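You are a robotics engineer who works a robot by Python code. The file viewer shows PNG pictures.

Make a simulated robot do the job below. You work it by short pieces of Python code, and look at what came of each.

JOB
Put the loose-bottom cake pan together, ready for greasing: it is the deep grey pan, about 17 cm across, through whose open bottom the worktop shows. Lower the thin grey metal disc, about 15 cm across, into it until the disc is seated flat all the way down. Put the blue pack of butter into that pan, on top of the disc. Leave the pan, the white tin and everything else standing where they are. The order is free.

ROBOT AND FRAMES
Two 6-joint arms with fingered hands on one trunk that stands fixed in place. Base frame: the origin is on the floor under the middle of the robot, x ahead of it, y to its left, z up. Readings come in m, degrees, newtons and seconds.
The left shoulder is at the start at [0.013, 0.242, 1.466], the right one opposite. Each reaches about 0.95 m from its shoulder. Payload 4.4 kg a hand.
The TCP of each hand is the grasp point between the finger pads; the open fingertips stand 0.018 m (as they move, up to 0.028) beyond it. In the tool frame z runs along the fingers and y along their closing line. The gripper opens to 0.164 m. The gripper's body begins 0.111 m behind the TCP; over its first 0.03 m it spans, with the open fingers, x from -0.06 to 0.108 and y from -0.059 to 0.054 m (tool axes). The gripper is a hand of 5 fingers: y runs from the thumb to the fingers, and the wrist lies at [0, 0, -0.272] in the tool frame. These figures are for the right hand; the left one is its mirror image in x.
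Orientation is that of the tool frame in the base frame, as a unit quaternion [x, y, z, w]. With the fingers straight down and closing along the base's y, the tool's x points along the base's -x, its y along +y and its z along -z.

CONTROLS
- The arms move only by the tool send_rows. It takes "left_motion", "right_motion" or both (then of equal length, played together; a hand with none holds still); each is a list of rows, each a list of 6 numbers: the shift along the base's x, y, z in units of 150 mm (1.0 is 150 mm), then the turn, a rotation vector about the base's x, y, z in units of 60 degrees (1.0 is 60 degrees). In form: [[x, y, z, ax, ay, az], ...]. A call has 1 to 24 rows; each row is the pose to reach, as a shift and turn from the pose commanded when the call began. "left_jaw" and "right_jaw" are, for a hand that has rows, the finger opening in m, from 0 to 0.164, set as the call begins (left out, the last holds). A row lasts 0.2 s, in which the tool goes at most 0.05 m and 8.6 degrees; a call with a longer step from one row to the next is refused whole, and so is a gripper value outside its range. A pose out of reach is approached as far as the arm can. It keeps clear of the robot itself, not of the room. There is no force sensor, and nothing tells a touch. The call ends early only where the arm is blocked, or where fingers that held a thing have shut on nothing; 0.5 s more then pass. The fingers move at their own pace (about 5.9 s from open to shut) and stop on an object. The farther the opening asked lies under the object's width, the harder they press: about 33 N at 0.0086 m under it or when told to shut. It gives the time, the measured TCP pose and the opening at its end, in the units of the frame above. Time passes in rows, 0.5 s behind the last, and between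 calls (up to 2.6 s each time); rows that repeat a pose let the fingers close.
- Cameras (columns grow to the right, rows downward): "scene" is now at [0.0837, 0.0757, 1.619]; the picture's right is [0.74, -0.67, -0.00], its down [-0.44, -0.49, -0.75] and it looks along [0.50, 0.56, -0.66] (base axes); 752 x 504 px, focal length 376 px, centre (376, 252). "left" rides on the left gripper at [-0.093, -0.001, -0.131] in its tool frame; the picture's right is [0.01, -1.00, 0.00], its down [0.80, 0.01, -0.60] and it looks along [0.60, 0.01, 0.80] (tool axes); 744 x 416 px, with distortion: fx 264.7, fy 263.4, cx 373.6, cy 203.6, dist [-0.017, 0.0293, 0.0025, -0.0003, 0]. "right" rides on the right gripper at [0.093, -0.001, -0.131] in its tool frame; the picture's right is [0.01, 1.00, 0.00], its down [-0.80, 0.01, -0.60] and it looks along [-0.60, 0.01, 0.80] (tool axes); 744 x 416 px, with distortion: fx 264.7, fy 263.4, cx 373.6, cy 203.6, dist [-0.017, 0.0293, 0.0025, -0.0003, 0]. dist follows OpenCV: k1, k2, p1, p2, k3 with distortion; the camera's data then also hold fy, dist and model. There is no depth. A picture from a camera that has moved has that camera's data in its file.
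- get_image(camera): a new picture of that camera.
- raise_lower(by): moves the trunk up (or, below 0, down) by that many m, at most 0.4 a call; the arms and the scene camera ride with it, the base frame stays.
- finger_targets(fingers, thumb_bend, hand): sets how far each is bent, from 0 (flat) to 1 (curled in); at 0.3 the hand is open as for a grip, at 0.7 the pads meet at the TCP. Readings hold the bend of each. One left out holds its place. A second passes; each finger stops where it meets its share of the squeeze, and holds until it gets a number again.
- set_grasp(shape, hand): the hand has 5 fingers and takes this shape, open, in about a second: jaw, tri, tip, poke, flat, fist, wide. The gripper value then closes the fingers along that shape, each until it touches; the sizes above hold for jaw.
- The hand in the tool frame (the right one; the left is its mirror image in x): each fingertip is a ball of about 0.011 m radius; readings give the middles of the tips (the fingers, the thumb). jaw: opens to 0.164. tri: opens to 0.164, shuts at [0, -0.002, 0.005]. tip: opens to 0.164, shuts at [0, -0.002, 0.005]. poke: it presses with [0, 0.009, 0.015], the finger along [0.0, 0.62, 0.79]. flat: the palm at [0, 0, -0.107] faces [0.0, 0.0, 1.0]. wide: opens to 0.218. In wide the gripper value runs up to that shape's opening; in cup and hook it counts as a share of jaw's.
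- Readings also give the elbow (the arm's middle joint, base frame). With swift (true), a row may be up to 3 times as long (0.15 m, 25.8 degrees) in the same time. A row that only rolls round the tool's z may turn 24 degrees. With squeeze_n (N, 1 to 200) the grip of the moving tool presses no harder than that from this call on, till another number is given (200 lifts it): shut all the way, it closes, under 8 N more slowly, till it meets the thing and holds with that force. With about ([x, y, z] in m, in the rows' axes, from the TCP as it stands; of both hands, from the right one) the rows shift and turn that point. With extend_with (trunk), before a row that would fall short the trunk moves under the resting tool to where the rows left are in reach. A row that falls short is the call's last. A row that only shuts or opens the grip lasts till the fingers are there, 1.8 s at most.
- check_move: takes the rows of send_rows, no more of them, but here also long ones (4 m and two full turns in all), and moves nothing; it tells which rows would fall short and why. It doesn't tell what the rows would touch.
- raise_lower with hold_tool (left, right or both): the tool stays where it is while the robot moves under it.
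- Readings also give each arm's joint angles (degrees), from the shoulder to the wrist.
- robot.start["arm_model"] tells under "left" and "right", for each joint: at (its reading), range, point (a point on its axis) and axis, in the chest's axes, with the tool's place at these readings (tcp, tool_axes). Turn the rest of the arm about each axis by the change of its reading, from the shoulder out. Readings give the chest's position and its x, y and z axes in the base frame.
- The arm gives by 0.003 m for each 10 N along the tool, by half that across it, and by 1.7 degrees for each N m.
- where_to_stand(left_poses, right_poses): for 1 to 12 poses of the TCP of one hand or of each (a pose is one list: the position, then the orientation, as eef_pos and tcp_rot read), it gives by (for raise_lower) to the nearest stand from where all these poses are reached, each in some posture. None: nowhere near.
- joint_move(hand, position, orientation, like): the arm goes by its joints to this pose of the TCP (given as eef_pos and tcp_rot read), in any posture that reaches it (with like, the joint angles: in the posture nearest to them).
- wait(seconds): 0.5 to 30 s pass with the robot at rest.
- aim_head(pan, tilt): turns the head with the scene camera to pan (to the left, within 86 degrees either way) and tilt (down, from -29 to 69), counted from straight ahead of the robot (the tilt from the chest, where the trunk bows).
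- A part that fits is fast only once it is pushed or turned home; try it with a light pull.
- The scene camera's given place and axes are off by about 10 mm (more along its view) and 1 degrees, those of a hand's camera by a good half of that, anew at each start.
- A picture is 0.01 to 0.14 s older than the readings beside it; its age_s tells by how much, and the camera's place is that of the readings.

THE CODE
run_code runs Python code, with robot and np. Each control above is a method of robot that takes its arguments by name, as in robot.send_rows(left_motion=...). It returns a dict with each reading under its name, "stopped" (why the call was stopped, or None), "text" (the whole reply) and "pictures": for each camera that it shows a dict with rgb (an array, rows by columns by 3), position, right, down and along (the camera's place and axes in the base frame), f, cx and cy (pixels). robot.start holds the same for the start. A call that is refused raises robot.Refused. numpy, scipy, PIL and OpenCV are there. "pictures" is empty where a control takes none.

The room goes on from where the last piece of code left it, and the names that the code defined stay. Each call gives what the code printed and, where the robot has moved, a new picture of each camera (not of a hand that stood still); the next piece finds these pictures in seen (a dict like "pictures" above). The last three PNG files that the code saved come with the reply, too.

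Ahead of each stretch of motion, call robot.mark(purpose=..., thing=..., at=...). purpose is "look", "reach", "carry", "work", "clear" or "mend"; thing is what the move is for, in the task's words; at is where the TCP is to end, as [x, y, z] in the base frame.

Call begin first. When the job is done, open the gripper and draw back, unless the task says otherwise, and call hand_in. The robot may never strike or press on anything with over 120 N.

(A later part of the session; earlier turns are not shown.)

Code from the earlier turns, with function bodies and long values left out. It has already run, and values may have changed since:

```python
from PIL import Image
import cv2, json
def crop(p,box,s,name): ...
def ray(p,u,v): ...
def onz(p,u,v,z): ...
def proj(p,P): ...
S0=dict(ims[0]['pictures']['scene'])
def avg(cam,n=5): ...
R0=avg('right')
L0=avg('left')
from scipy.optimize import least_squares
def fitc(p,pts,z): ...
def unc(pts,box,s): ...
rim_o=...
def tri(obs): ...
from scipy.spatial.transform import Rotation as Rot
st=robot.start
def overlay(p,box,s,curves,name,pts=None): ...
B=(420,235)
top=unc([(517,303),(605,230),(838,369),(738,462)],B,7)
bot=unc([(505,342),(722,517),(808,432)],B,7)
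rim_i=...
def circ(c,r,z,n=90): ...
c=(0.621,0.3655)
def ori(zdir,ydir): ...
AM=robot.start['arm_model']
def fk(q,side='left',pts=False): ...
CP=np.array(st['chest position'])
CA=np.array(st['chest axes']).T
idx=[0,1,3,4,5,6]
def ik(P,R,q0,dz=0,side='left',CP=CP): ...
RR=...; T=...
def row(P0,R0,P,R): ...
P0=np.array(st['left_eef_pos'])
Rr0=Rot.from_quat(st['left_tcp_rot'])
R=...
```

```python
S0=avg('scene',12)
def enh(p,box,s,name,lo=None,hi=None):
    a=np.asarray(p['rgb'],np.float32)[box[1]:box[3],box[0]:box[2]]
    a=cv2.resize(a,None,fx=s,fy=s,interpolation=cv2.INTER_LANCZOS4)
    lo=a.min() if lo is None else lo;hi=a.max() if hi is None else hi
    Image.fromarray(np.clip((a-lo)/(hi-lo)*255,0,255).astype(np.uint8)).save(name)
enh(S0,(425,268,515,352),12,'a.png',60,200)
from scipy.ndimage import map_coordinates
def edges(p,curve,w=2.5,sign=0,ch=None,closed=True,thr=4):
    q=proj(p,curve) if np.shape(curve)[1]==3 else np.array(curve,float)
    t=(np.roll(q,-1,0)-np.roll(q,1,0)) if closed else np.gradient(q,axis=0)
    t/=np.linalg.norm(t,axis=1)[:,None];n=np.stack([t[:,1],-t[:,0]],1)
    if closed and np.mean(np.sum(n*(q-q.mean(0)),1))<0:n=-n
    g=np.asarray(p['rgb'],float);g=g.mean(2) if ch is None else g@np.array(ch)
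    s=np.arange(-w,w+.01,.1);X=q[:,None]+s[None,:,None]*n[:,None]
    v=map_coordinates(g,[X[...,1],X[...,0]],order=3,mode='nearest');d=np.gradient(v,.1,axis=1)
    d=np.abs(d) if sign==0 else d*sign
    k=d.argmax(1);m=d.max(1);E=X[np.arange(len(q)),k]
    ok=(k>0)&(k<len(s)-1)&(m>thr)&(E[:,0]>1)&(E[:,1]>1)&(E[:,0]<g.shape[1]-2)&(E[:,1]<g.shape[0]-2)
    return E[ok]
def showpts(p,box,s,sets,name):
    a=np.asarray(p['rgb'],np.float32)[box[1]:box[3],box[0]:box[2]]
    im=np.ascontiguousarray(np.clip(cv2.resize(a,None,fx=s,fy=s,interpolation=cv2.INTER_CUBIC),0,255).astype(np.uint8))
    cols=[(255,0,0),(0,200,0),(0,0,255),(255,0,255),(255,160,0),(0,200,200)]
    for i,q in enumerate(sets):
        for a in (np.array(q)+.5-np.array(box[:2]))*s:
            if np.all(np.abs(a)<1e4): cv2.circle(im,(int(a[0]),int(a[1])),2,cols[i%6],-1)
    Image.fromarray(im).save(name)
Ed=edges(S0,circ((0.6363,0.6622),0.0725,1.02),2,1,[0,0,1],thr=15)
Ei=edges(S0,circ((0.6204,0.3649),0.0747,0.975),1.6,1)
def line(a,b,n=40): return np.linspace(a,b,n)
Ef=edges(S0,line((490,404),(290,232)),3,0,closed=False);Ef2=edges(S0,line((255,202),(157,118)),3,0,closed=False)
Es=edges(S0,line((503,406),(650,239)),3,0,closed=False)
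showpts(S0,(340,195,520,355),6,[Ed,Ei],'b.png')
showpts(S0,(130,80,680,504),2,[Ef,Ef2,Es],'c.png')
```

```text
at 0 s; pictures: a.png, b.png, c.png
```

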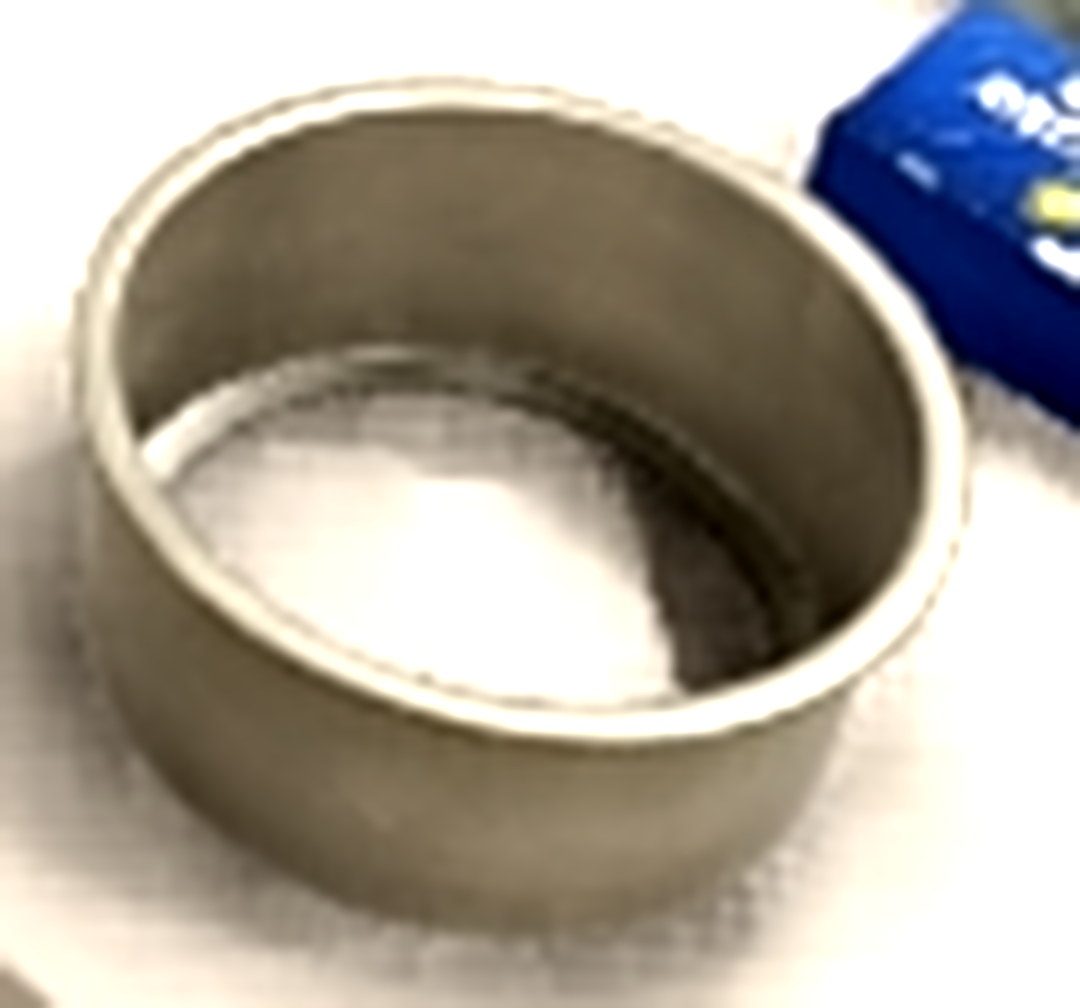

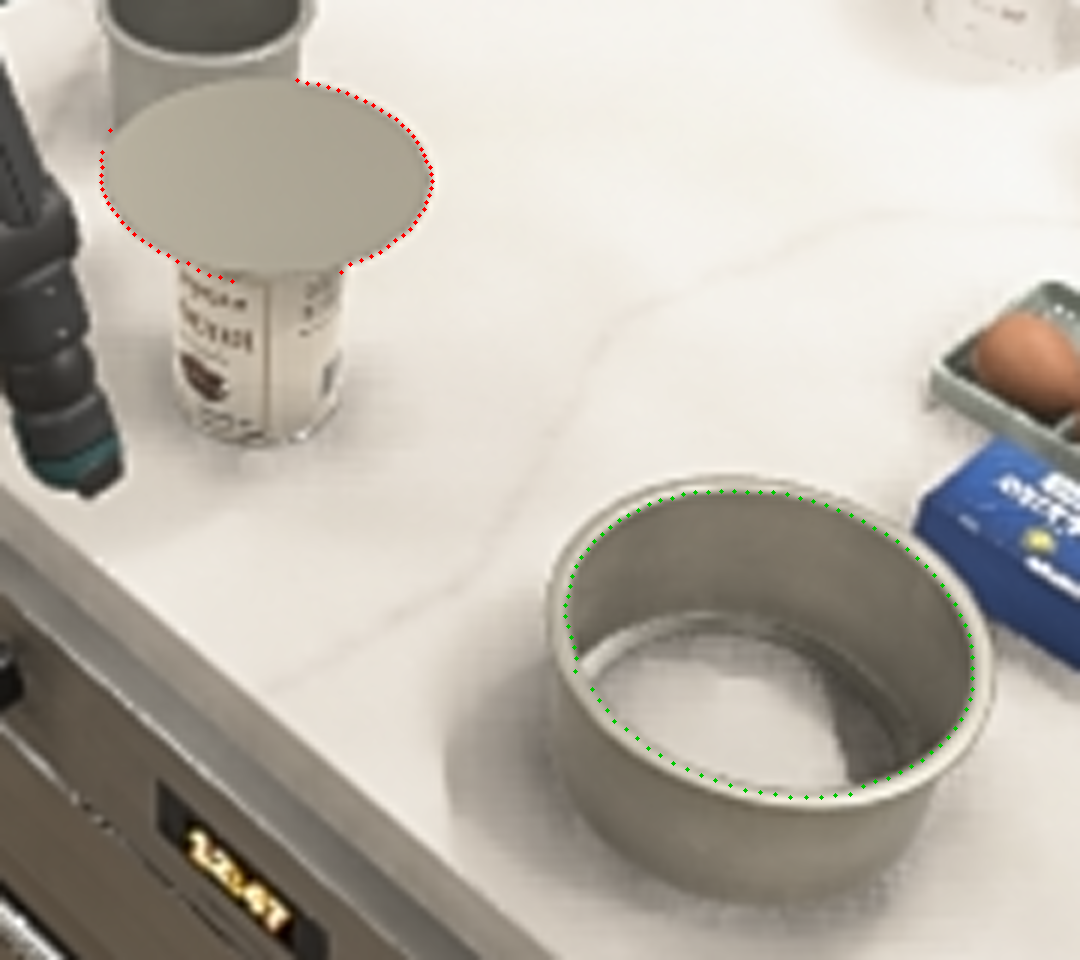

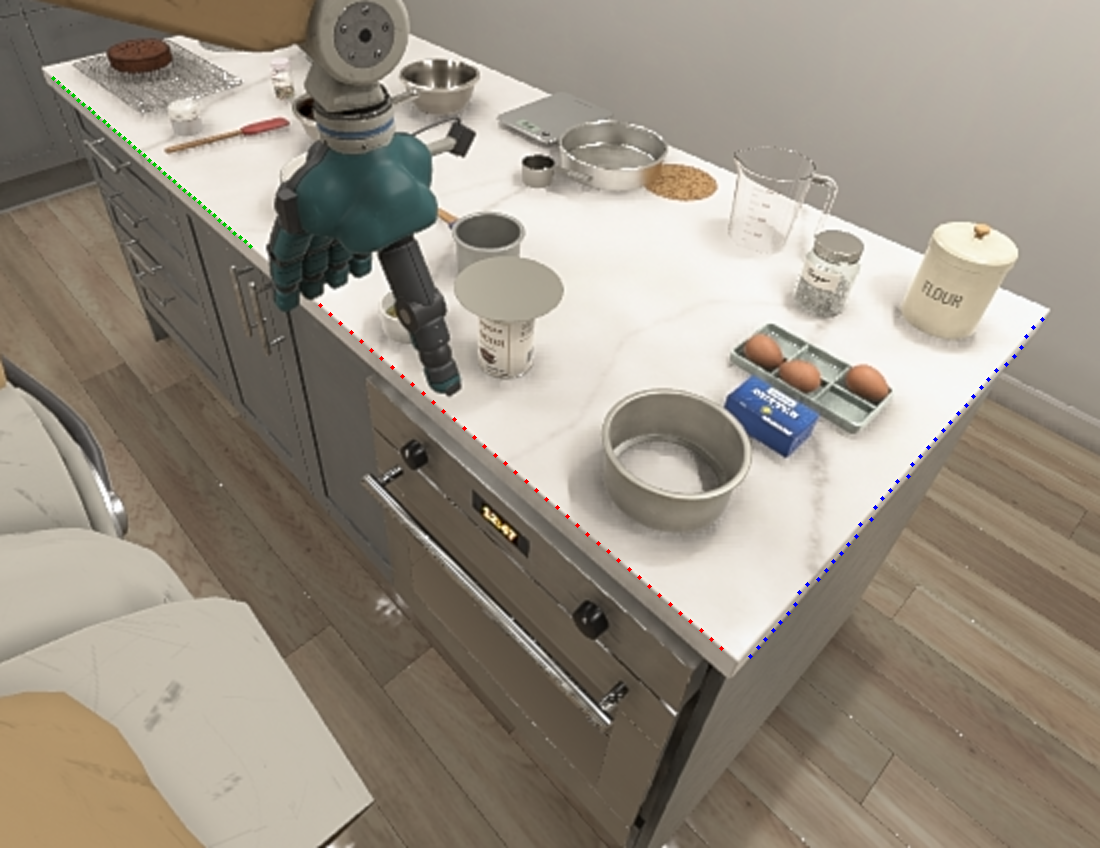

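```python
print('disc',fitc(S0,Ed,1.02),'rim',fitc(S0,Ei,0.972))
Bp=(425,268)
wallb=unc([(142,440),(200,398),(280,360),(380,345),(480,352),(560,372),(650,418),(740,485),(795,555),(820,620)],Bp,12)
ledge=unc([(170,475),(230,425),(300,392),(400,381),(500,390),(580,420),(660,468),(730,530),(770,590),(782,645)],Bp,12)
outb=unc([(108,650),(150,725),(230,815),(330,882),(440,922),(550,932),(650,912),(740,862),(800,795),(825,740)],Bp,12)
print('outb',fitc(S0,outb,0.901))
for zr in (0.966,0.97,0.974):
    c=fitc(S0,Ei,zr)[0];print(zr,c)
    for nm,pts,z in (('wallb',wallb,0.902),('ledge',ledge,0.902),('outb',outb,0.9)):
        print(nm,np.array([np.linalg.norm(onz(S0,*q,z)[:2]-c[:2]) for q in pts]).round(4))
for E in (Ef,Ef2,Es): print(np.array([onz(S0,*q,0.9)[:2] for q in E[::8]]).round(4).tolist())
def tocam_tool(p,P,R):
    q=dict(p);q['position']=R.inv().apply(np.array(p['position'])-P)
    for k in ('right','down','along'): q[k]=R.inv().apply(p[k])
    return q
def onx(p,u,v,x):
    d=ray(p,u,v);o=np.array(p['position']);return o+d*(x-o[0])/d[0]
Lt=tocam_tool(L0,P0,Rr0);St=tocam_tool(S0,P0,Rr0)
Rt=tocam_tool(R0,np.array(st['right_eef_pos']),Rot.from_quat(st['right_tcp_rot']))
print('thumb cap',onx(Lt,570,258,-0.018),onx(Rt,201,246,0.018),onx(St,332,237,0.018))
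print('PIP',onx(Lt,67,171,-0.055),onx(Rt,615,171,0.055))
print('thumb base',onx(St,326,203,0),'tip',onx(St,351.5,269,0))
overlay(Lt,(0,0,744,416),1.5,[np.array(st['left_fingertips'])],'a.png')
```

```text
disc (array([0.6347, 0.6614, 0.0731]), np.float64(0.0046)) rim (array([0.6225, 0.3662, 0.0766]), np.float64(0.0018))
outb (array([0.6227, 0.3648, 0.0711]), np.float64(0.0014))
0.966 [0.6275 0.3689 0.0773]
wallb [0.0736 0.0715 0.0709 0.0697 0.069  0.069  0.068  0.0693 0.0703 0.0706]
ledge [0.0645 0.0623 0.0614 0.0593 0.0592 0.0582 0.0583 0.0604 0.0622 0.0624]
outb [0.0737 0.0729 0.074  0.0758 0.0773 0.0777 0.0766 0.0748 0.0736 0.0731]
0.97 [0.6242 0.3671 0.0768]
wallb [0.0748 0.0734 0.0737 0.0731 0.0728 0.0727 0.0714 0.072  0.0722 0.0717]
ledge [0.0654 0.0642 0.0642 0.0628 0.063  0.0619 0.0615 0.0628 0.0637 0.0631]
outb [0.072  0.0703 0.0707 0.0721 0.0736 0.0742 0.0736 0.0727 0.0724 0.0727]
0.974 [0.6208 0.3653 0.0763]
wallb [0.0761 0.0755 0.0766 0.0766 0.0766 0.0765 0.075  0.0749 0.0744 0.0731]
ledge [0.0664 0.0663 0.0671 0.0663 0.0668 0.0656 0.0648 0.0653 0.0655 0.0641]
outb [0.0704 0.0679 0.0673 0.0683 0.0698 0.0707 0.0706 0.0706 0.0715 0.0726]
[[0.4961, 0.1974], [0.496, 0.3029], [0.4962, 0.4267], [0.4961, 0.5737], [0.4963, 0.7515]]
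[[0.4966, 1.1651], [0.497, 1.3178], [0.4975, 1.4923], [0.4975, 1.693], [0.4975, 1.9271]]
[[0.5103, 0.1734], [0.623, 0.1786], [0.753, 0.1737], [0.9088, 0.1792], [1.094, 0.1795]]
thumb cap [-0.018      -0.0736013  -0.06472844] [ 0.018      -0.06693434 -0.05867314] [ 0.018      -0.07484276 -0.05411441]
PIP [-0.055       0.08685779 -0.06166737] [ 0.055       0.07506442 -0.06073076]
thumb base [ 0.         -0.04002413 -0.09366965] tip [ 0.         -0.09732254  0.01209175]
at 0 s; pictures: a.png
```

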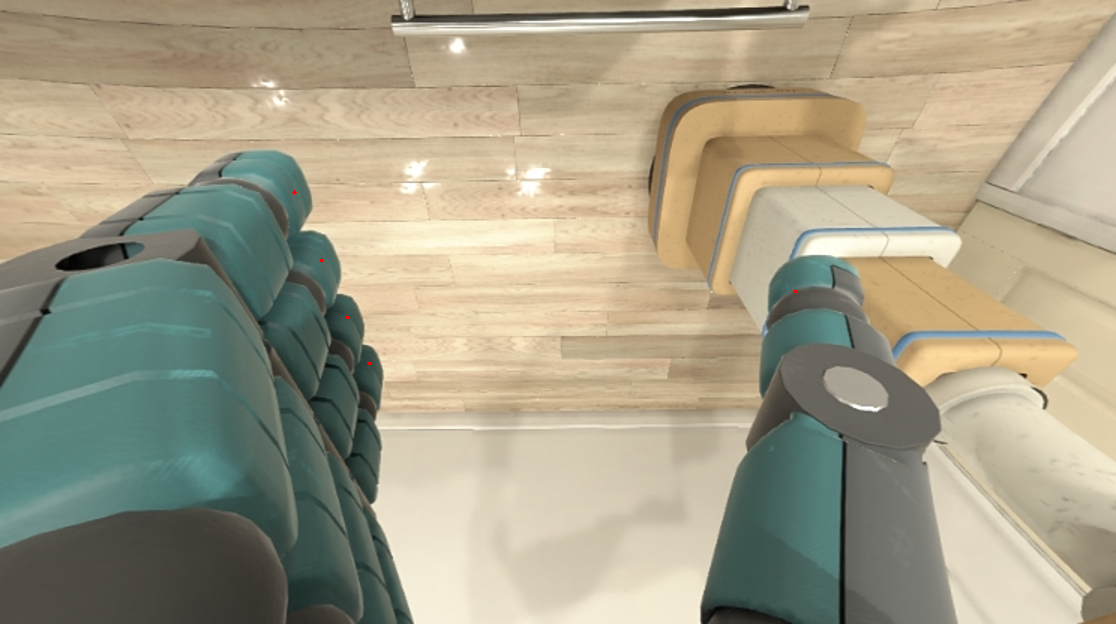

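```python
def duck(yaw,pitch,roll=0):
    y,p=np.radians([yaw,pitch])
    z=np.array([np.cos(y)*np.cos(p),np.sin(y)*np.cos(p),-np.sin(p)]);u=np.array([np.cos(y)*np.sin(p),np.sin(y)*np.sin(p),np.cos(p)])
    return ori(z,u)*Rot.from_rotvec([0,0,np.radians(roll)])
def hd(yaw): return np.array([np.cos(np.radians(yaw)),np.sin(np.radians(yaw)),0])
def ease(n):
    t=np.arange(1,n+1)/n;return 0.5*t+0.5*(3*t**2-2*t**3)
def seg(Pa,Ra,Pb,Rb,n,via=None):
    out=[];rv=(Rb*Ra.inv()).as_rotvec();Pa=np.array(Pa);Pb=np.array(Pb)
    for s in ease(n):
        P=Pa+(Pb-Pa)*s if via is None else (1-s)**2*Pa+2*s*(1-s)*np.array(via)+s*s*Pb
        out.append((P,Rot.from_rotvec(rv*s)*Ra))
    return out
def trace(path,q,dz=0,every=3):
    for i,(P,R) in enumerate(path):
        q,e=ik(P,R,q,dz)
        if i%every==every-1 or i==len(path)-1:
            pts=fk(q,pts=True)[2]@CA.T+CP+[0,0,dz]
            print('  ',P.round(3),q,e,'el',pts[3].round(2),'wr',pts[5].round(2))
    return q
Dc=np.array([0.627,0.654,1.027])
for psi in (10,30):
    print(psi)
    Pp=Dc-hd(psi)*0.125;Pg=Dc-hd(psi)*0.06;Rg=duck(psi,10)
    q=trace(seg(P0,Rr0,Pp,Rg,18),st['left_joint angles'])
    q=trace(seg(Pp,Rg,Pg,Rg,3),q)
    for y2 in (-30,0):
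        print(' pan',y2)
        Ph=np.array([0.623,0.366,1.07])-hd(y2)*0.04
        q2=trace(seg(Pg,Rg,Ph,duck(y2,50),12),q)
        trace(seg(Ph,duck(y2,50),Ph-[0,0,.08],duck(y2,50),3),q2)
```

```text
10
   [0.379 0.558 1.169] [-30.5 122.9   0.  110.3 101.3 -46.  101.6] 0.0 el [0.08 0.55 1.63] wr [0.34 0.52 1.44]
   [0.404 0.572 1.141] [-40.5 127.7   0.  116.5  64.8 -31.4 125.6] 0.0 el [0.11 0.54 1.64] wr [0.31 0.5  1.39]
   [0.433 0.59  1.108] [-56.4 134.8   0.  117.8   4.5 -33.8 172. ] 0.0159 el [0.15 0.52 1.63] wr [0.27 0.5  1.33]
   [0.462 0.607 1.075] [-62.1 128.8   0.  116.8 -22.  -43.4 172. ] 0.0717 el [0.13 0.54 1.61] wr [0.23 0.52 1.3 ]
   [0.487 0.622 1.046] [-66.  128.    0.  113.  -38.3 -48.  172. ] 0.1255 el [0.13 0.55 1.6 ] wr [0.22 0.55 1.28]
   [0.504 0.632 1.027] [-66.  124.2   0.  109.1 -51.6 -46.8 172. ] 0.1673 el [0.11 0.56 1.59] wr [0.22 0.58 1.28]
   [0.568 0.644 1.027] [-66.  136.5   0.  107.  -39.1 -47.5 172. ] 0.1886 el [0.17 0.52 1.61] wr [0.27 0.56 1.3 ]
 pan -30
   [0.572 0.591 1.036] [-66.  142.2   0.  107.9 -41.6 -45.2 172. ] 0.158 el [0.2  0.5  1.62] wr [0.29 0.53 1.3 ]
   [0.578 0.515 1.048] [-66.  147.    0.  109.4 -49.3 -42.3 172. ] 0.1204 el [0.22 0.48 1.62] wr [0.3  0.51 1.3 ]
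   [0.584 0.438 1.061] [-63.3 147.    0.  112.1 -59.9 -37.1 172. ] 0.1156 el [0.22 0.48 1.63] wr [0.3  0.5  1.31]
   [0.588 0.386 1.07 ] [-57.2 147.    0.  115.8 -64.2 -28.9 172. ] 0.1322 el [0.21 0.47 1.65] wr [0.31 0.47 1.34]
   [0.588 0.386 0.99 ] [-64.2 147.    0.  114.  -67.4 -33.5 172. ] 0.1798 el [0.22 0.48 1.63] wr [0.29 0.49 1.31]
 pan 0
   [0.571 0.587 1.036] [-66.  145.1   0.  109.5 -33.6 -46.9 172. ] 0.1555 el [0.21 0.49 1.62] wr [0.3  0.52 1.3 ]
   [0.575 0.505 1.048] [-66.  147.    0.  113.2 -37.9 -45.8 172. ] 0.1219 el [0.22 0.48 1.62] wr [0.29 0.5  1.3 ]
   [0.58  0.422 1.061] [-58.3 147.    0.  118.  -38.3 -35.  172. ] 0.1241 el [0.21 0.47 1.64] wr [0.3  0.47 1.33]
   [0.583 0.366 1.07 ] [-52.1 147.    0.  121.3 -37.2 -26.5 172. ] 0.1403 el [0.2  0.47 1.66] wr [0.31 0.45 1.35]
   [0.583 0.366 0.99 ] [-59.  147.    0.  120.8 -41.1 -31.4 172. ] 0.1911 el [0.21 0.47 1.64] wr [0.29 0.46 1.32]
30
   [0.381 0.553 1.169] [-35.1 130.8   0.  109.6 107.5 -41.1 102.5] 0.0 el [0.11 0.52 1.66] wr [0.35 0.51 1.44]
   [0.408 0.56  1.141] [-46.5 143.1   0.  115.5  69.6 -26.5 138.1] 0.0 el [0.18 0.48 1.67] wr [0.34 0.47 1.39]
   [0.44  0.569 1.108] [-55.1 147.    0.  118.5  24.5 -33.9 172. ] 0.0327 el [0.2  0.47 1.65] wr [0.31 0.46 1.34]
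   [0.472 0.578 1.075] [-60.  144.    0.  119.8   3.5 -46.4 172. ] 0.0907 el [0.2  0.49 1.64] wr [0.28 0.47 1.32]
   [0.5   0.586 1.046] [-66.  147.    0.  118.2  -8.5 -56.2 172. ] 0.1361 el [0.22 0.48 1.62] wr [0.27 0.48 1.29]
   [0.519 0.592 1.027] [-66.  147.    0.  116.6 -14.  -57.6 172. ] 0.1736 el [0.22 0.48 1.62] wr [0.27 0.48 1.3 ]
   [0.575 0.624 1.027] [-66.  147.    0.  109.9 -15.2 -51.7 172. ] 0.1883 el [0.22 0.48 1.62] wr [0.3  0.51 1.3 ]
 pan -30
   [0.578 0.576 1.036] [-66.  147.    0.  110.4 -26.4 -48.5 172. ] 0.1562 el [0.22 0.48 1.62] wr [0.3  0.51 1.3 ]
   [0.582 0.505 1.048] [-66.  147.    0.  110.7 -43.  -43.8 172. ] 0.1201 el [0.22 0.48 1.62] wr [0.3  0.51 1.3 ]
   [0.586 0.434 1.061] [-62.4 147.    0.  112.7 -56.9 -36.3 172. ] 0.1149 el [0.22 0.48 1.63] wr [0.3  0.49 1.32]
   [0.588 0.386 1.07 ] [-57.2 147.    0.  115.8 -64.2 -28.9 172. ] 0.1322 el [0.21 0.47 1.65] wr [0.31 0.47 1.34]
   [0.588 0.386 0.99 ] [-64.2 147.    0.  114.  -67.4 -33.5 172. ] 0.1798 el [0.22 0.48 1.63] wr [0.29 0.49 1.31]
 pan 0
   [0.577 0.572 1.036] [-66.  147.    0.  111.8 -22.2 -50.  172. ] 0.1597 el [0.22 0.48 1.62] wr [0.29 0.5  1.3 ]
   [0.579 0.495 1.048] [-64.7 147.    0.  114.8 -31.1 -46.  172. ] 0.1341 el [0.22 0.48 1.62] wr [0.29 0.49 1.3 ]
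   [0.581 0.418 1.061] [-57.6 147.    0.  118.5 -35.3 -34.6 172. ] 0.1306 el [0.21 0.47 1.65] wr [0.3  0.46 1.33]
   [0.583 0.366 1.07 ] [-52.  147.    0.  121.3 -37.2 -26.5 172. ] 0.1403 el [0.2  0.47 1.66] wr [0.31 0.45 1.36]
   [0.583 0.366 0.99 ] [-59.  147.    0.  120.8 -41.1 -31.4 172. ] 0.1911 el [0.21 0.47 1.64] wr [0.29 0.46 1.32]
at 0 s; pictures: none, as the robot has not moved
```

```python
rng=np.random.default_rng(0)
def allik(P,R,dz=0,n=40):
    rg=np.array(AM['left']['range']);S=[]
    for i in range(n):
        q,e=ik(P,R,rng.uniform(rg[:,0],rg[:,1]),dz)
        if e<0.001 and not any(np.abs(q-s).max()<2 for s in S):S.append(q)
    return S
print('start',allik(P0,Rr0))
for psi in (0,15,30,45):
    Pp=Dc-hd(psi)*0.125;Rg=duck(psi,10);print(psi,allik(Pp,Rg), allik(Dc-hd(psi)*0.06,Rg))
    print(robot.check_move(left_motion=[row(P0,Rr0,Pp,Rg)])['text'].split('\n')[0])
for y2 in (-45,-30,-15,0,15):
    print('pan',y2,allik(np.array([0.623,0.366,0.99])-hd(y2)*0.04,duck(y2,50)),allik(np.array([0.623,0.366,1.08])-hd(y2)*0.04,duck(y2,50)))
```

```text
start [array([ -6.4,  96.3,   0. , 105.6, -85.5,  82.4, -76.2]), array([-29.9, 124.6,   0. , 104.1, -60.4,  53.8, -85.7]), array([-29.9, 124.7,   0. , 104.1, 119.6, -53.8,  94.2]), array([ -6.4,  96.3,   0. , 105.6,  94.5, -82.4, 103.7])]
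0 [array([-11.1,  49.2,   0. ,  64.1,  -3.5,  28.9,  52. ])] [array([  0.3,  46.4,   0. ,  54.3, -15.1,  29.4,  59.2])]
left hand would fall short: row 1 (row 1: the arm can't take that pose from this posture; short by 0.232 m and 111.0 degrees; another posture of the arm reaches the last pose; with extend_with the robot looks for a place from which the rows are in reach)
15 [array([ -15.5,   42.2,    0. ,   82.5, -110.2,  -11.3,  156. ]), array([-15.5,  42.2,   0. ,  82.5,  69.7,  11.3, -24. ])] [array([-4.7, 41. ,  0. , 71.4, 49.7,  8.3, -5.9]), array([  -4.7,   41. ,    0. ,   71.7, -128.2,   -8.2,  172. ])]
every row is in reach
30 [array([-12. ,  30.8,   0. ,  90.3, -59. , -26.1,  95. ]), array([-12. ,  30.8,   0. ,  90.3, 121. ,  26.1, -84.9])] [array([ -2.5,  32.8,   0. ,  78.5, 120.6,  22.5, -82.5]), array([ -2.5,  32.8,   0. ,  78.5, -59.3, -22.5,  97.4])]
every row is in reach
45 [array([ -3.5,  19. ,   0. ,  88.5, 118.6,  43.4, -93.7]), array([ -3.5,  19. ,   0. ,  88.6, -61.4, -43.4,  86.3])] [array([  4.3,  24.2,   0. ,  76.9, -59.3, -40.4,  90.3]), array([  4.3,  24.3,   0. ,  76.9, 120.7,  40.4, -89.6])]
every row is in reach
pan -45 [array([  16.7,   39.4,    0. ,   71.2, -108.6,   67.8,  121.8]), array([ 16.7,  39.4,   0. ,  71.2,  71.4, -67.7, -58.2])] [array([ 17.4,  46.6,   0. ,  82.1,  74.7, -73. , -47.2]), array([  17.4,   46.6,    0. ,   82.1, -105.3,   73. ,  132.8])]
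pan -30 [array([  9.8,  37.2,   0. ,  84.6,  58.8, -61. , -35.2]), array([   9.8,   37.2,    0. ,   84.6, -121.2,   61. ,  144.9])] [array([  11.4,   45.3,    0. ,   94.8, -117.7,   67.3,  155.6]), array([ 11.4,  45.3,   0. ,  94.8,  62.3, -67.3, -24.4])]
pan -15 [array([  6.2,  32. ,   0. ,  94.1,  40.5, -60.1, -12.5]), array([   6.2,   32. ,    0. ,   94.1, -139.5,   60.1,  167.5])] [array([  8.7,  40.2,   0. , 104.1,  44.6, -68.9,  -2.8])]
pan 0 [array([  5.4,  24. ,   0. ,  99.6,  20.8, -64.1,   6.1])] [array([  9.1,  31.2,   0. , 109.7,  25.5, -76.2,  12.9]), array([   9.1,   31.2,    0. ,  109.7, -154.5,   76.2, -167.1])]
pan 15 [array([  7. ,  14.7,   0. , 100.9,   1.9, -69.5,  20.4])] [array([ 11.5,  20. ,   0. , 111.1,   6.4, -84.1,  22.9])]
at 0 s; pictures: scene
```

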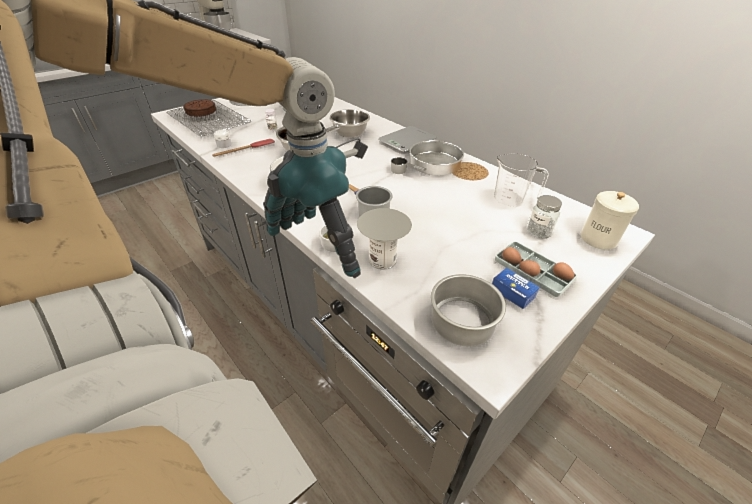

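```python
psi=33
Pp=Dc-hd(psi)*0.135+[0,0,0.03];Rg=duck(psi,10)
path=seg(P0,Rr0,Pp,Rg,22,via=(0.45,0.55,1.11))
q=trace(path,[-6.4,96.3,0,105.6,94.5,-82.4,103.7],every=2)
Pg=Dc-hd(psi)*0.06
q=trace(seg(Pp,Rg,Pg,Rg,3),q)
Ph=np.array([0.623,0.366,1.09])-hd(-25)*0.04
q=trace(seg(Pg,Rg,Ph,duck(-25,50),12),q,every=2)
print(robot.check_move(left_motion=[row(P0,Rr0,*x) for x in path])['text'])
rows=np.array([row(P0,Rr0,*x) for x in path]);print((np.linalg.norm(np.diff(rows[:,3:],axis=0),axis=1)*60).max())
```

```text
[0.372 0.548 1.18 ] [ -4.5  92.4   0.  108.7  86.2 -84.1 105.1] 0.0 el [0.04 0.6  1.48] wr [0.36 0.53 1.45]
   [0.385 0.549 1.168] [ -2.8  86.7   0.  112.5  74.9 -86.9 105.7] 0.0 el [0.04 0.6  1.44] wr [0.36 0.5  1.44]
   [0.401 0.55  1.154] [ -1.8  79.2   0.  116.4  61.  -90.3 104. ] 0.0 el [0.04 0.59 1.4 ] wr [0.35 0.48 1.41]
   [0.418 0.552 1.139] [ -2.   70.2   0.  119.7  44.6 -92.9  98.9] 0.0 el [0.04 0.58 1.35] wr [0.34 0.45 1.38]
   [0.435 0.555 1.124] [ -3.6  60.3   0.  121.5  26.9 -92.2  90.4] 0.0 el [0.03 0.55 1.29] wr [0.33 0.43 1.34]
   [0.452 0.559 1.109] [ -6.3  50.6   0.  121.3   9.9 -86.   81. ] 0.0 el [0.01 0.52 1.24] wr [0.32 0.41 1.3 ]
   [0.469 0.563 1.095] [ -9.3  42.5   0.  118.8  -4.4 -75.   73.8] 0.0 el [-0.01  0.48  1.2 ] wr [0.31 0.41 1.25]
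   [0.483 0.568 1.082] [-11.7  36.7   0.  114.4 -16.2 -61.9  70.7] 0.0 el [-0.02  0.45  1.18] wr [0.3  0.41 1.21]
   [0.496 0.573 1.072] [-13.   33.2   0.  108.7 -27.2 -49.4  71.9] 0.0 el [-0.03  0.44  1.17] wr [0.3  0.42 1.16]
   [0.506 0.577 1.063] [-13.3  31.2   0.  102.9 -38.7 -39.5  77.2] 0.0 el [-0.03  0.42  1.17] wr [0.29 0.42 1.13]
   [0.514 0.58  1.057] [-13.   30.3   0.   97.9 -50.2 -33.1  84.9] 0.0 el [-0.03  0.42  1.16] wr [0.29 0.43 1.1 ]
   [0.577 0.621 1.027] [ -1.5  31.    0.   78.8 -57.9 -26.3  94.6] 0.0 el [0.04 0.42 1.16] wr [0.35 0.48 1.07]
   [0.578 0.593 1.035] [ -4.1  33.5   0.   86.  -36.7 -24.   72.7] 0.0 el [0.02 0.44 1.17] wr [0.34 0.47 1.1 ]
   [0.58  0.551 1.046] [ -5.9  37.6   0.   93.9  -4.5 -26.   41.2] 0.0 el [0.01 0.46 1.18] wr [0.34 0.47 1.15]
   [0.582 0.502 1.058] [ -5.   42.4   0.   99.6  23.6 -34.2  15.7] 0.0 el [0.02 0.48 1.2 ] wr [0.35 0.47 1.19]
   [0.584 0.454 1.071] [ -0.9  45.8   0.  101.9  42.3 -45.9  -0.4] 0.0 el [0.04 0.5  1.22] wr [0.37 0.47 1.24]
   [0.586 0.412 1.082] [  5.2  46.3   0.  101.1  52.8 -58.3 -10.3] 0.0 el [0.08 0.5  1.23] wr [0.4  0.46 1.28]
   [0.587 0.383 1.09 ] [ 10.5  45.1   0.   99.1  57.4 -67.7 -15.7] 0.0 el [0.11 0.49 1.23] wr [0.43 0.46 1.3 ]
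every row is in reach
left fingertips at the last pose, as now bent (base frame): [[0.549, 0.555, 1.151], [0.533, 0.58, 1.151], [0.518, 0.603, 1.151], [0.502, 0.628, 1.151], [0.496, 0.572, 0.964]]
5.409733259379533
at 0 s; pictures: scene
```

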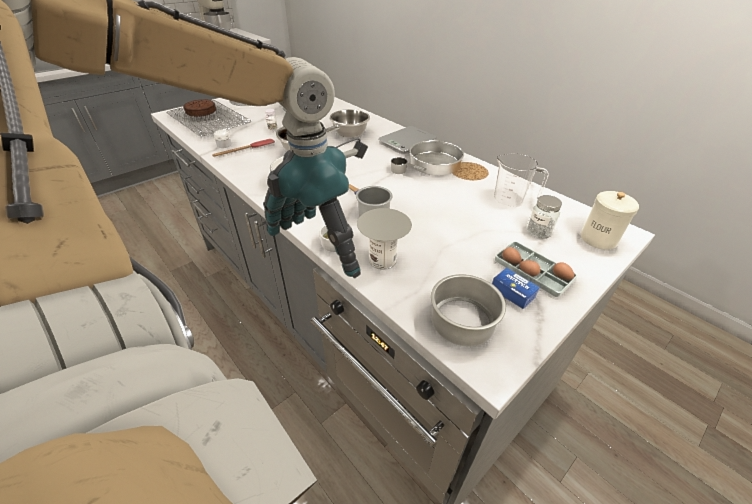

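```python
cmd=[P0.copy(),Rr0];log=[]
def rep(r):
    log.append(r)
    print('stopped',r['stopped'],'t',r['time'],'pos',r['left_eef_pos'],'w',r['left_gripper_width'],'bend',r['left_bend'],'q',r['left_joint angles'])
    print(' tips',np.array(r['left_fingertips']).tolist())
    print(' err mm',((np.array(r['left_eef_pos'])-cmd[0])*1000).round(1),'deg',np.degrees((Rot.from_quat(r['left_tcp_rot'])*cmd[1].inv()).as_rotvec()).round(2),'chest',r['chest position'])
    return r
def go(path,**kw):
    r=robot.send_rows(left_motion=[row(cmd[0],cmd[1],*x) for x in path],**kw)
    cmd[0],cmd[1]=np.array(path[-1][0]),path[-1][1]
    if r['stopped']: print(r['text'])
    return rep(r)
Pp=Dc-hd(psi)*0.135+[0,0,0.021]
robot.mark(purpose='reach',thing='thin grey metal disc',at=(Dc-hd(psi)*0.06+[0,0,0.008]).tolist())
r1=go(seg(P0,Rr0,Pp,Rg,20,via=(0.45,0.55,1.11)),left_jaw=0.05)
print(r1['text'])
```

```text
stopped None t 5.3 pos [0.5078, 0.5805, 1.0508] w 0.0487 bend [0.58, 0.58] q [-14.8, 30.0, 0.0, 98.9, -52.6, -32.7, 87.4]
 tips [[-0.0427, 0.0355, 0.0073], [-0.0142, 0.0362, 0.0069], [0.0139, 0.0358, 0.0072], [0.043, 0.0367, 0.0077], [0.0, -0.0387, 0.003]]
 err mm [-6.   0.   2.8] deg [-0.03 -0.26 -0.15] chest [0.0076, 0.0038, 1.4642]
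time: 5.3
left_eef_pos: [0.5078, 0.5805, 1.0508]
left_tcp_rot: [0.365, 0.672, 0.565, 0.309]
left_gripper_width: 0.0487
left_shape: jaw
left_bend: [0.58, 0.58]
left_fingertips: [[-0.0427, 0.0355, 0.0073], [-0.0142, 0.0362, 0.0069], [0.0139, 0.0358, 0.0072], [0.043, 0.0367, 0.0077], [0.0, -0.0387, 0.003]]
left_joint angles: [-14.8, 30.0, 0.0, 98.9, -52.6, -32.7, 87.4]
left_elbow: [-0.0444, 0.4178, 1.1616]
right_eef_pos: [0.6625, -0.2423, 1.1004]
right_tcp_rot: [0.0, 1.0, -0.001, -0.001]
right_gripper_width: 0.1639
right_shape: jaw
right_bend: [0.3, 0.3]
right_fingertips: [[0.0428, 0.093, 0.0079], [0.0144, 0.0938, 0.007], [-0.015, 0.0929, 0.0077], [-0.0432, 0.0925, 0.0066], [0.0004, -0.0961, 0.0037]]
right_joint angles: [53.7, 14.5, 0.0, 57.9, 16.5, -109.9, -82.0]
right_elbow: [0.3401, -0.2808, 1.2897]
left joints allow a turn about the tool's z of: [260.0, -80.0]
trunk travel left (down, up): [-0.717, 0.025]
chest position: [0.0076, 0.0038, 1.4642]
chest axes: [[1.0, 0.0, -0.0055], [0.0, 1.0, -0.0015], [0.0055, 0.0015, 1.0]]
head pan, tilt: [48.1, 40.7]
at 5 s; pictures: scene, left
```

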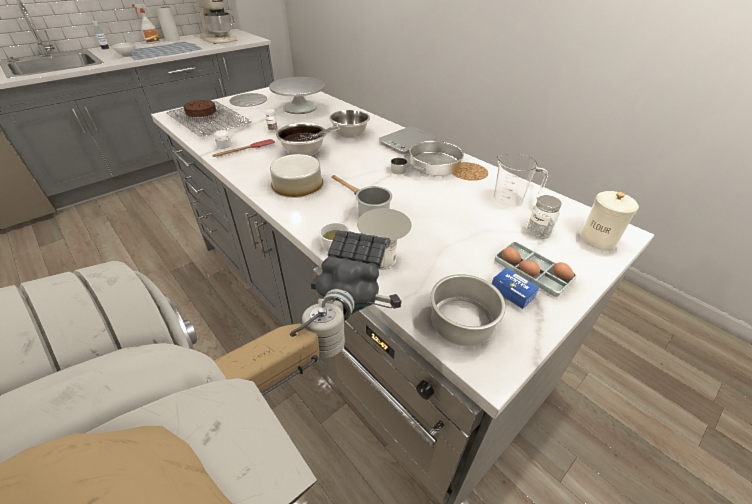

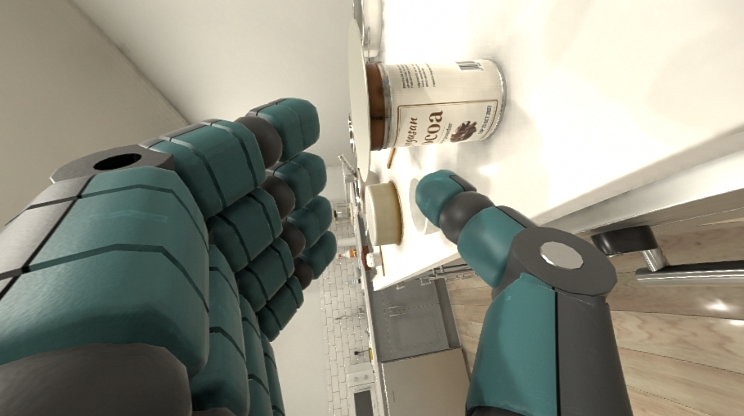

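```python
S1=avg('scene',8);L1=avg('left',5)
def pose(r): return np.array(r['left_eef_pos']),Rot.from_quat(r['left_tcp_rot'])
Lt1=tocam_tool(L1,*pose(r1));print(Lt1['position'],Lt['position'],L1['position'],r1['pictures'].get('left',{}).get('position'))
T,RR=fk(r1['left_joint angles']);print(np.array(r1['chest position'])+np.array(r1['chest axes']).T@T)
print('thumb cap',onx(Lt1,562,254,-0.018),'DIP',onx(Lt1,466,216,0),'PIP',onx(Lt1,118,161,-0.055))
overlay(Lt1,(200,0,620,300),3,[np.array(r1['left_fingertips'])],'a.png')
overlay(L1,(320,0,530,200),5,[circ(Dc,0.072,1.027),circ((0.624,0.6535),0.038,0.9)],'b.png')
crop(S1,(130,60,500,330),3,'c.png')
```

```text
[-0.09489104 -0.00088828 -0.13106361] [-0.0934 -0.0027 -0.1304] [0.4506 0.4307 1.0725] None
[0.50220774 0.5786536  1.05573983]
thumb cap [-0.018      -0.07235255 -0.06181145] DIP [ 0.         -0.05192465 -0.01702839] PIP [-0.055       0.08209442 -0.05322436]
at 5 s; pictures: a.png, b.png, c.png
```

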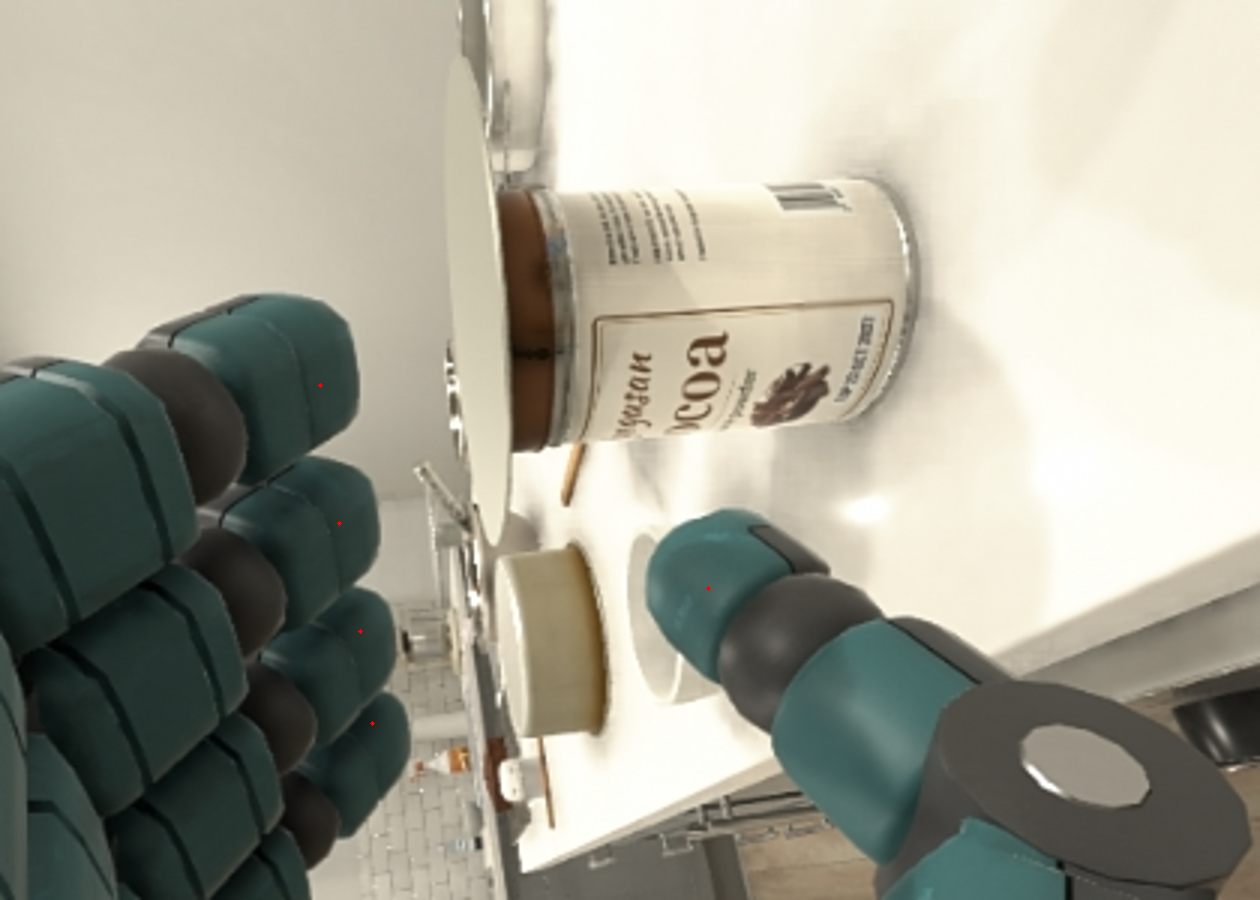

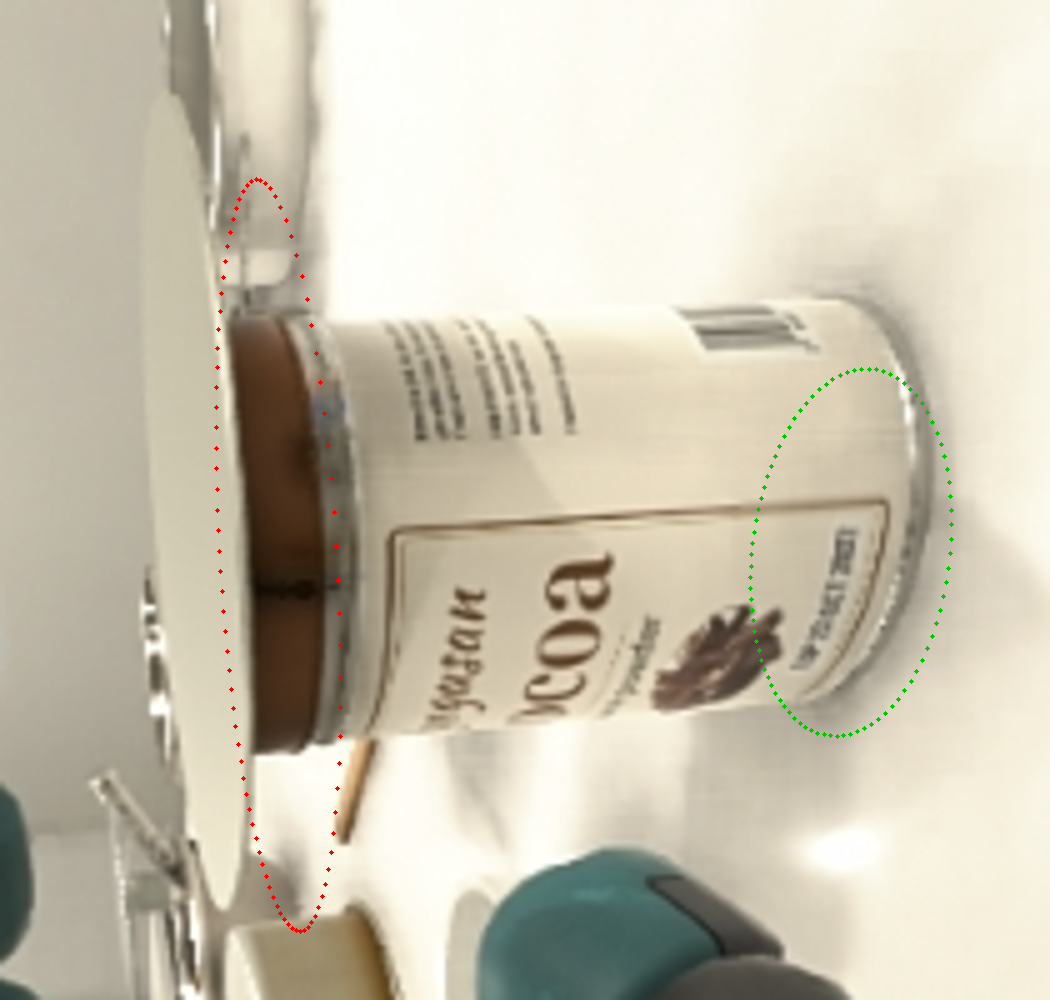

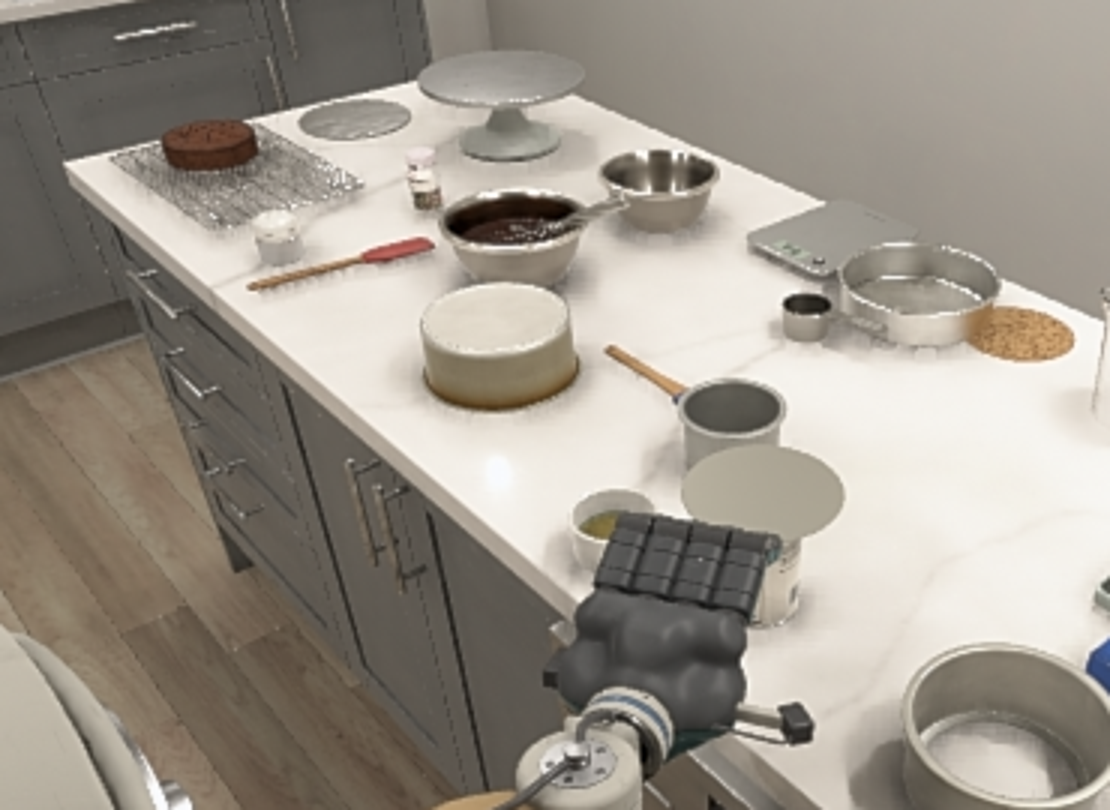

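```python
crop(L1,(330,130,470,310),6,'a.png')
crop(S1,(140,90,360,210),5,'b.png')
crop(L1,(440,120,744,360),4,'c.png')
```

```text
at 5 s; pictures: a.png, b.png, c.png
```

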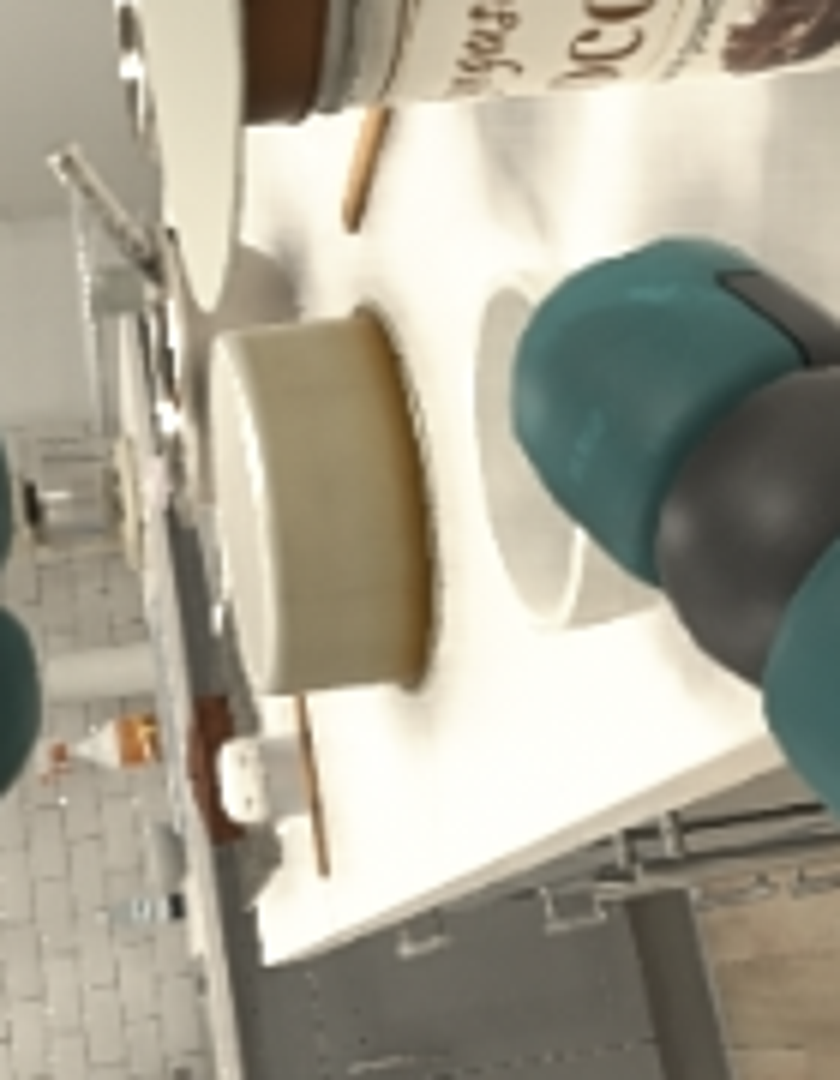

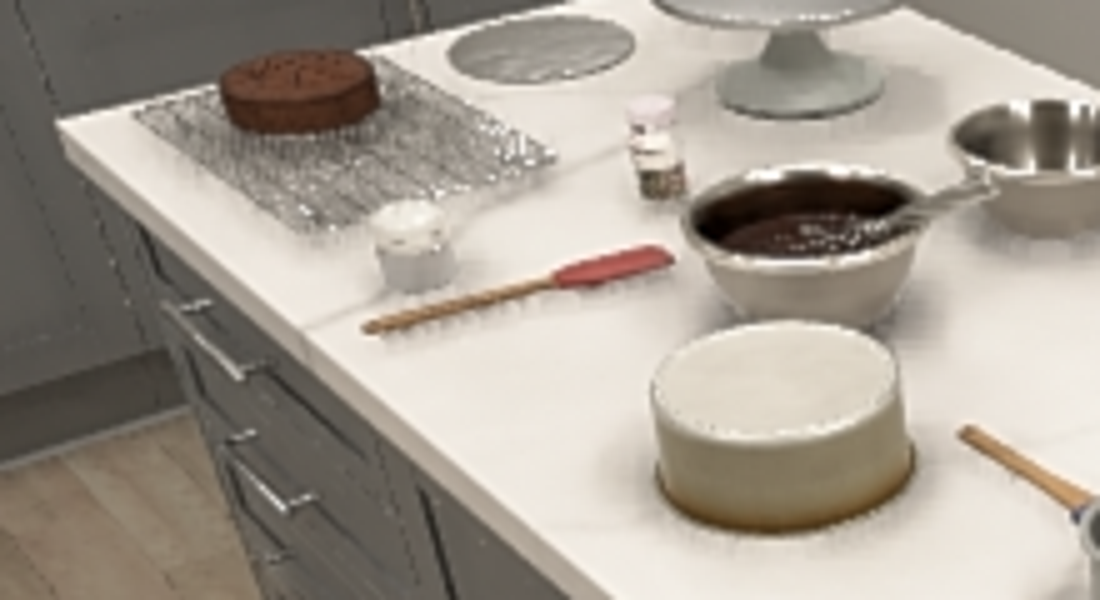

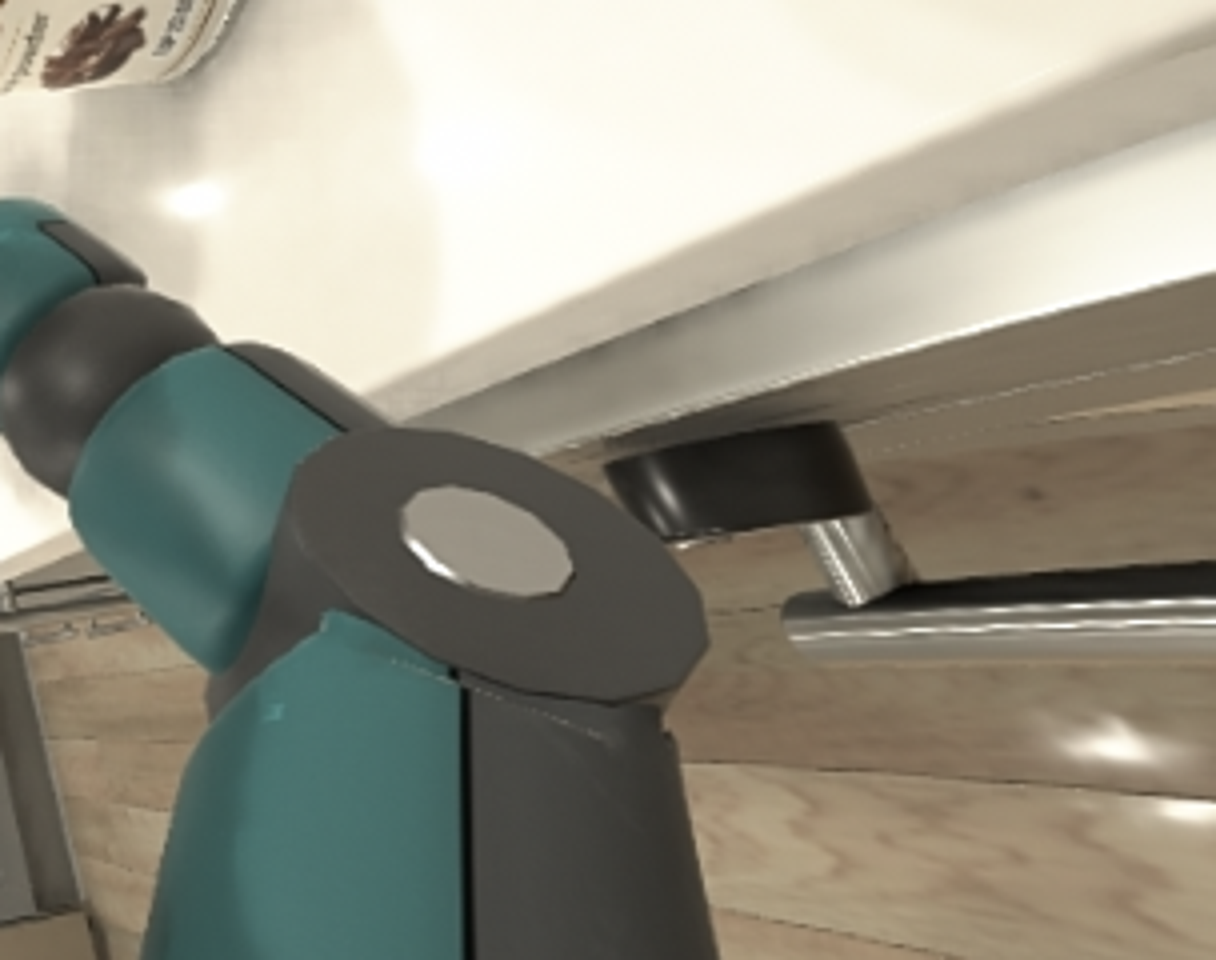

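```python
enh(L1,(215,85,345,235),7,'a.png',0,170)
enh(L1,(235,185,345,310),8,'b.png',0,130)
enh(L1,(400,155,520,275),8,'c.png',0,220)
```

```text
at 5 s; pictures: a.png, b.png, c.png
```

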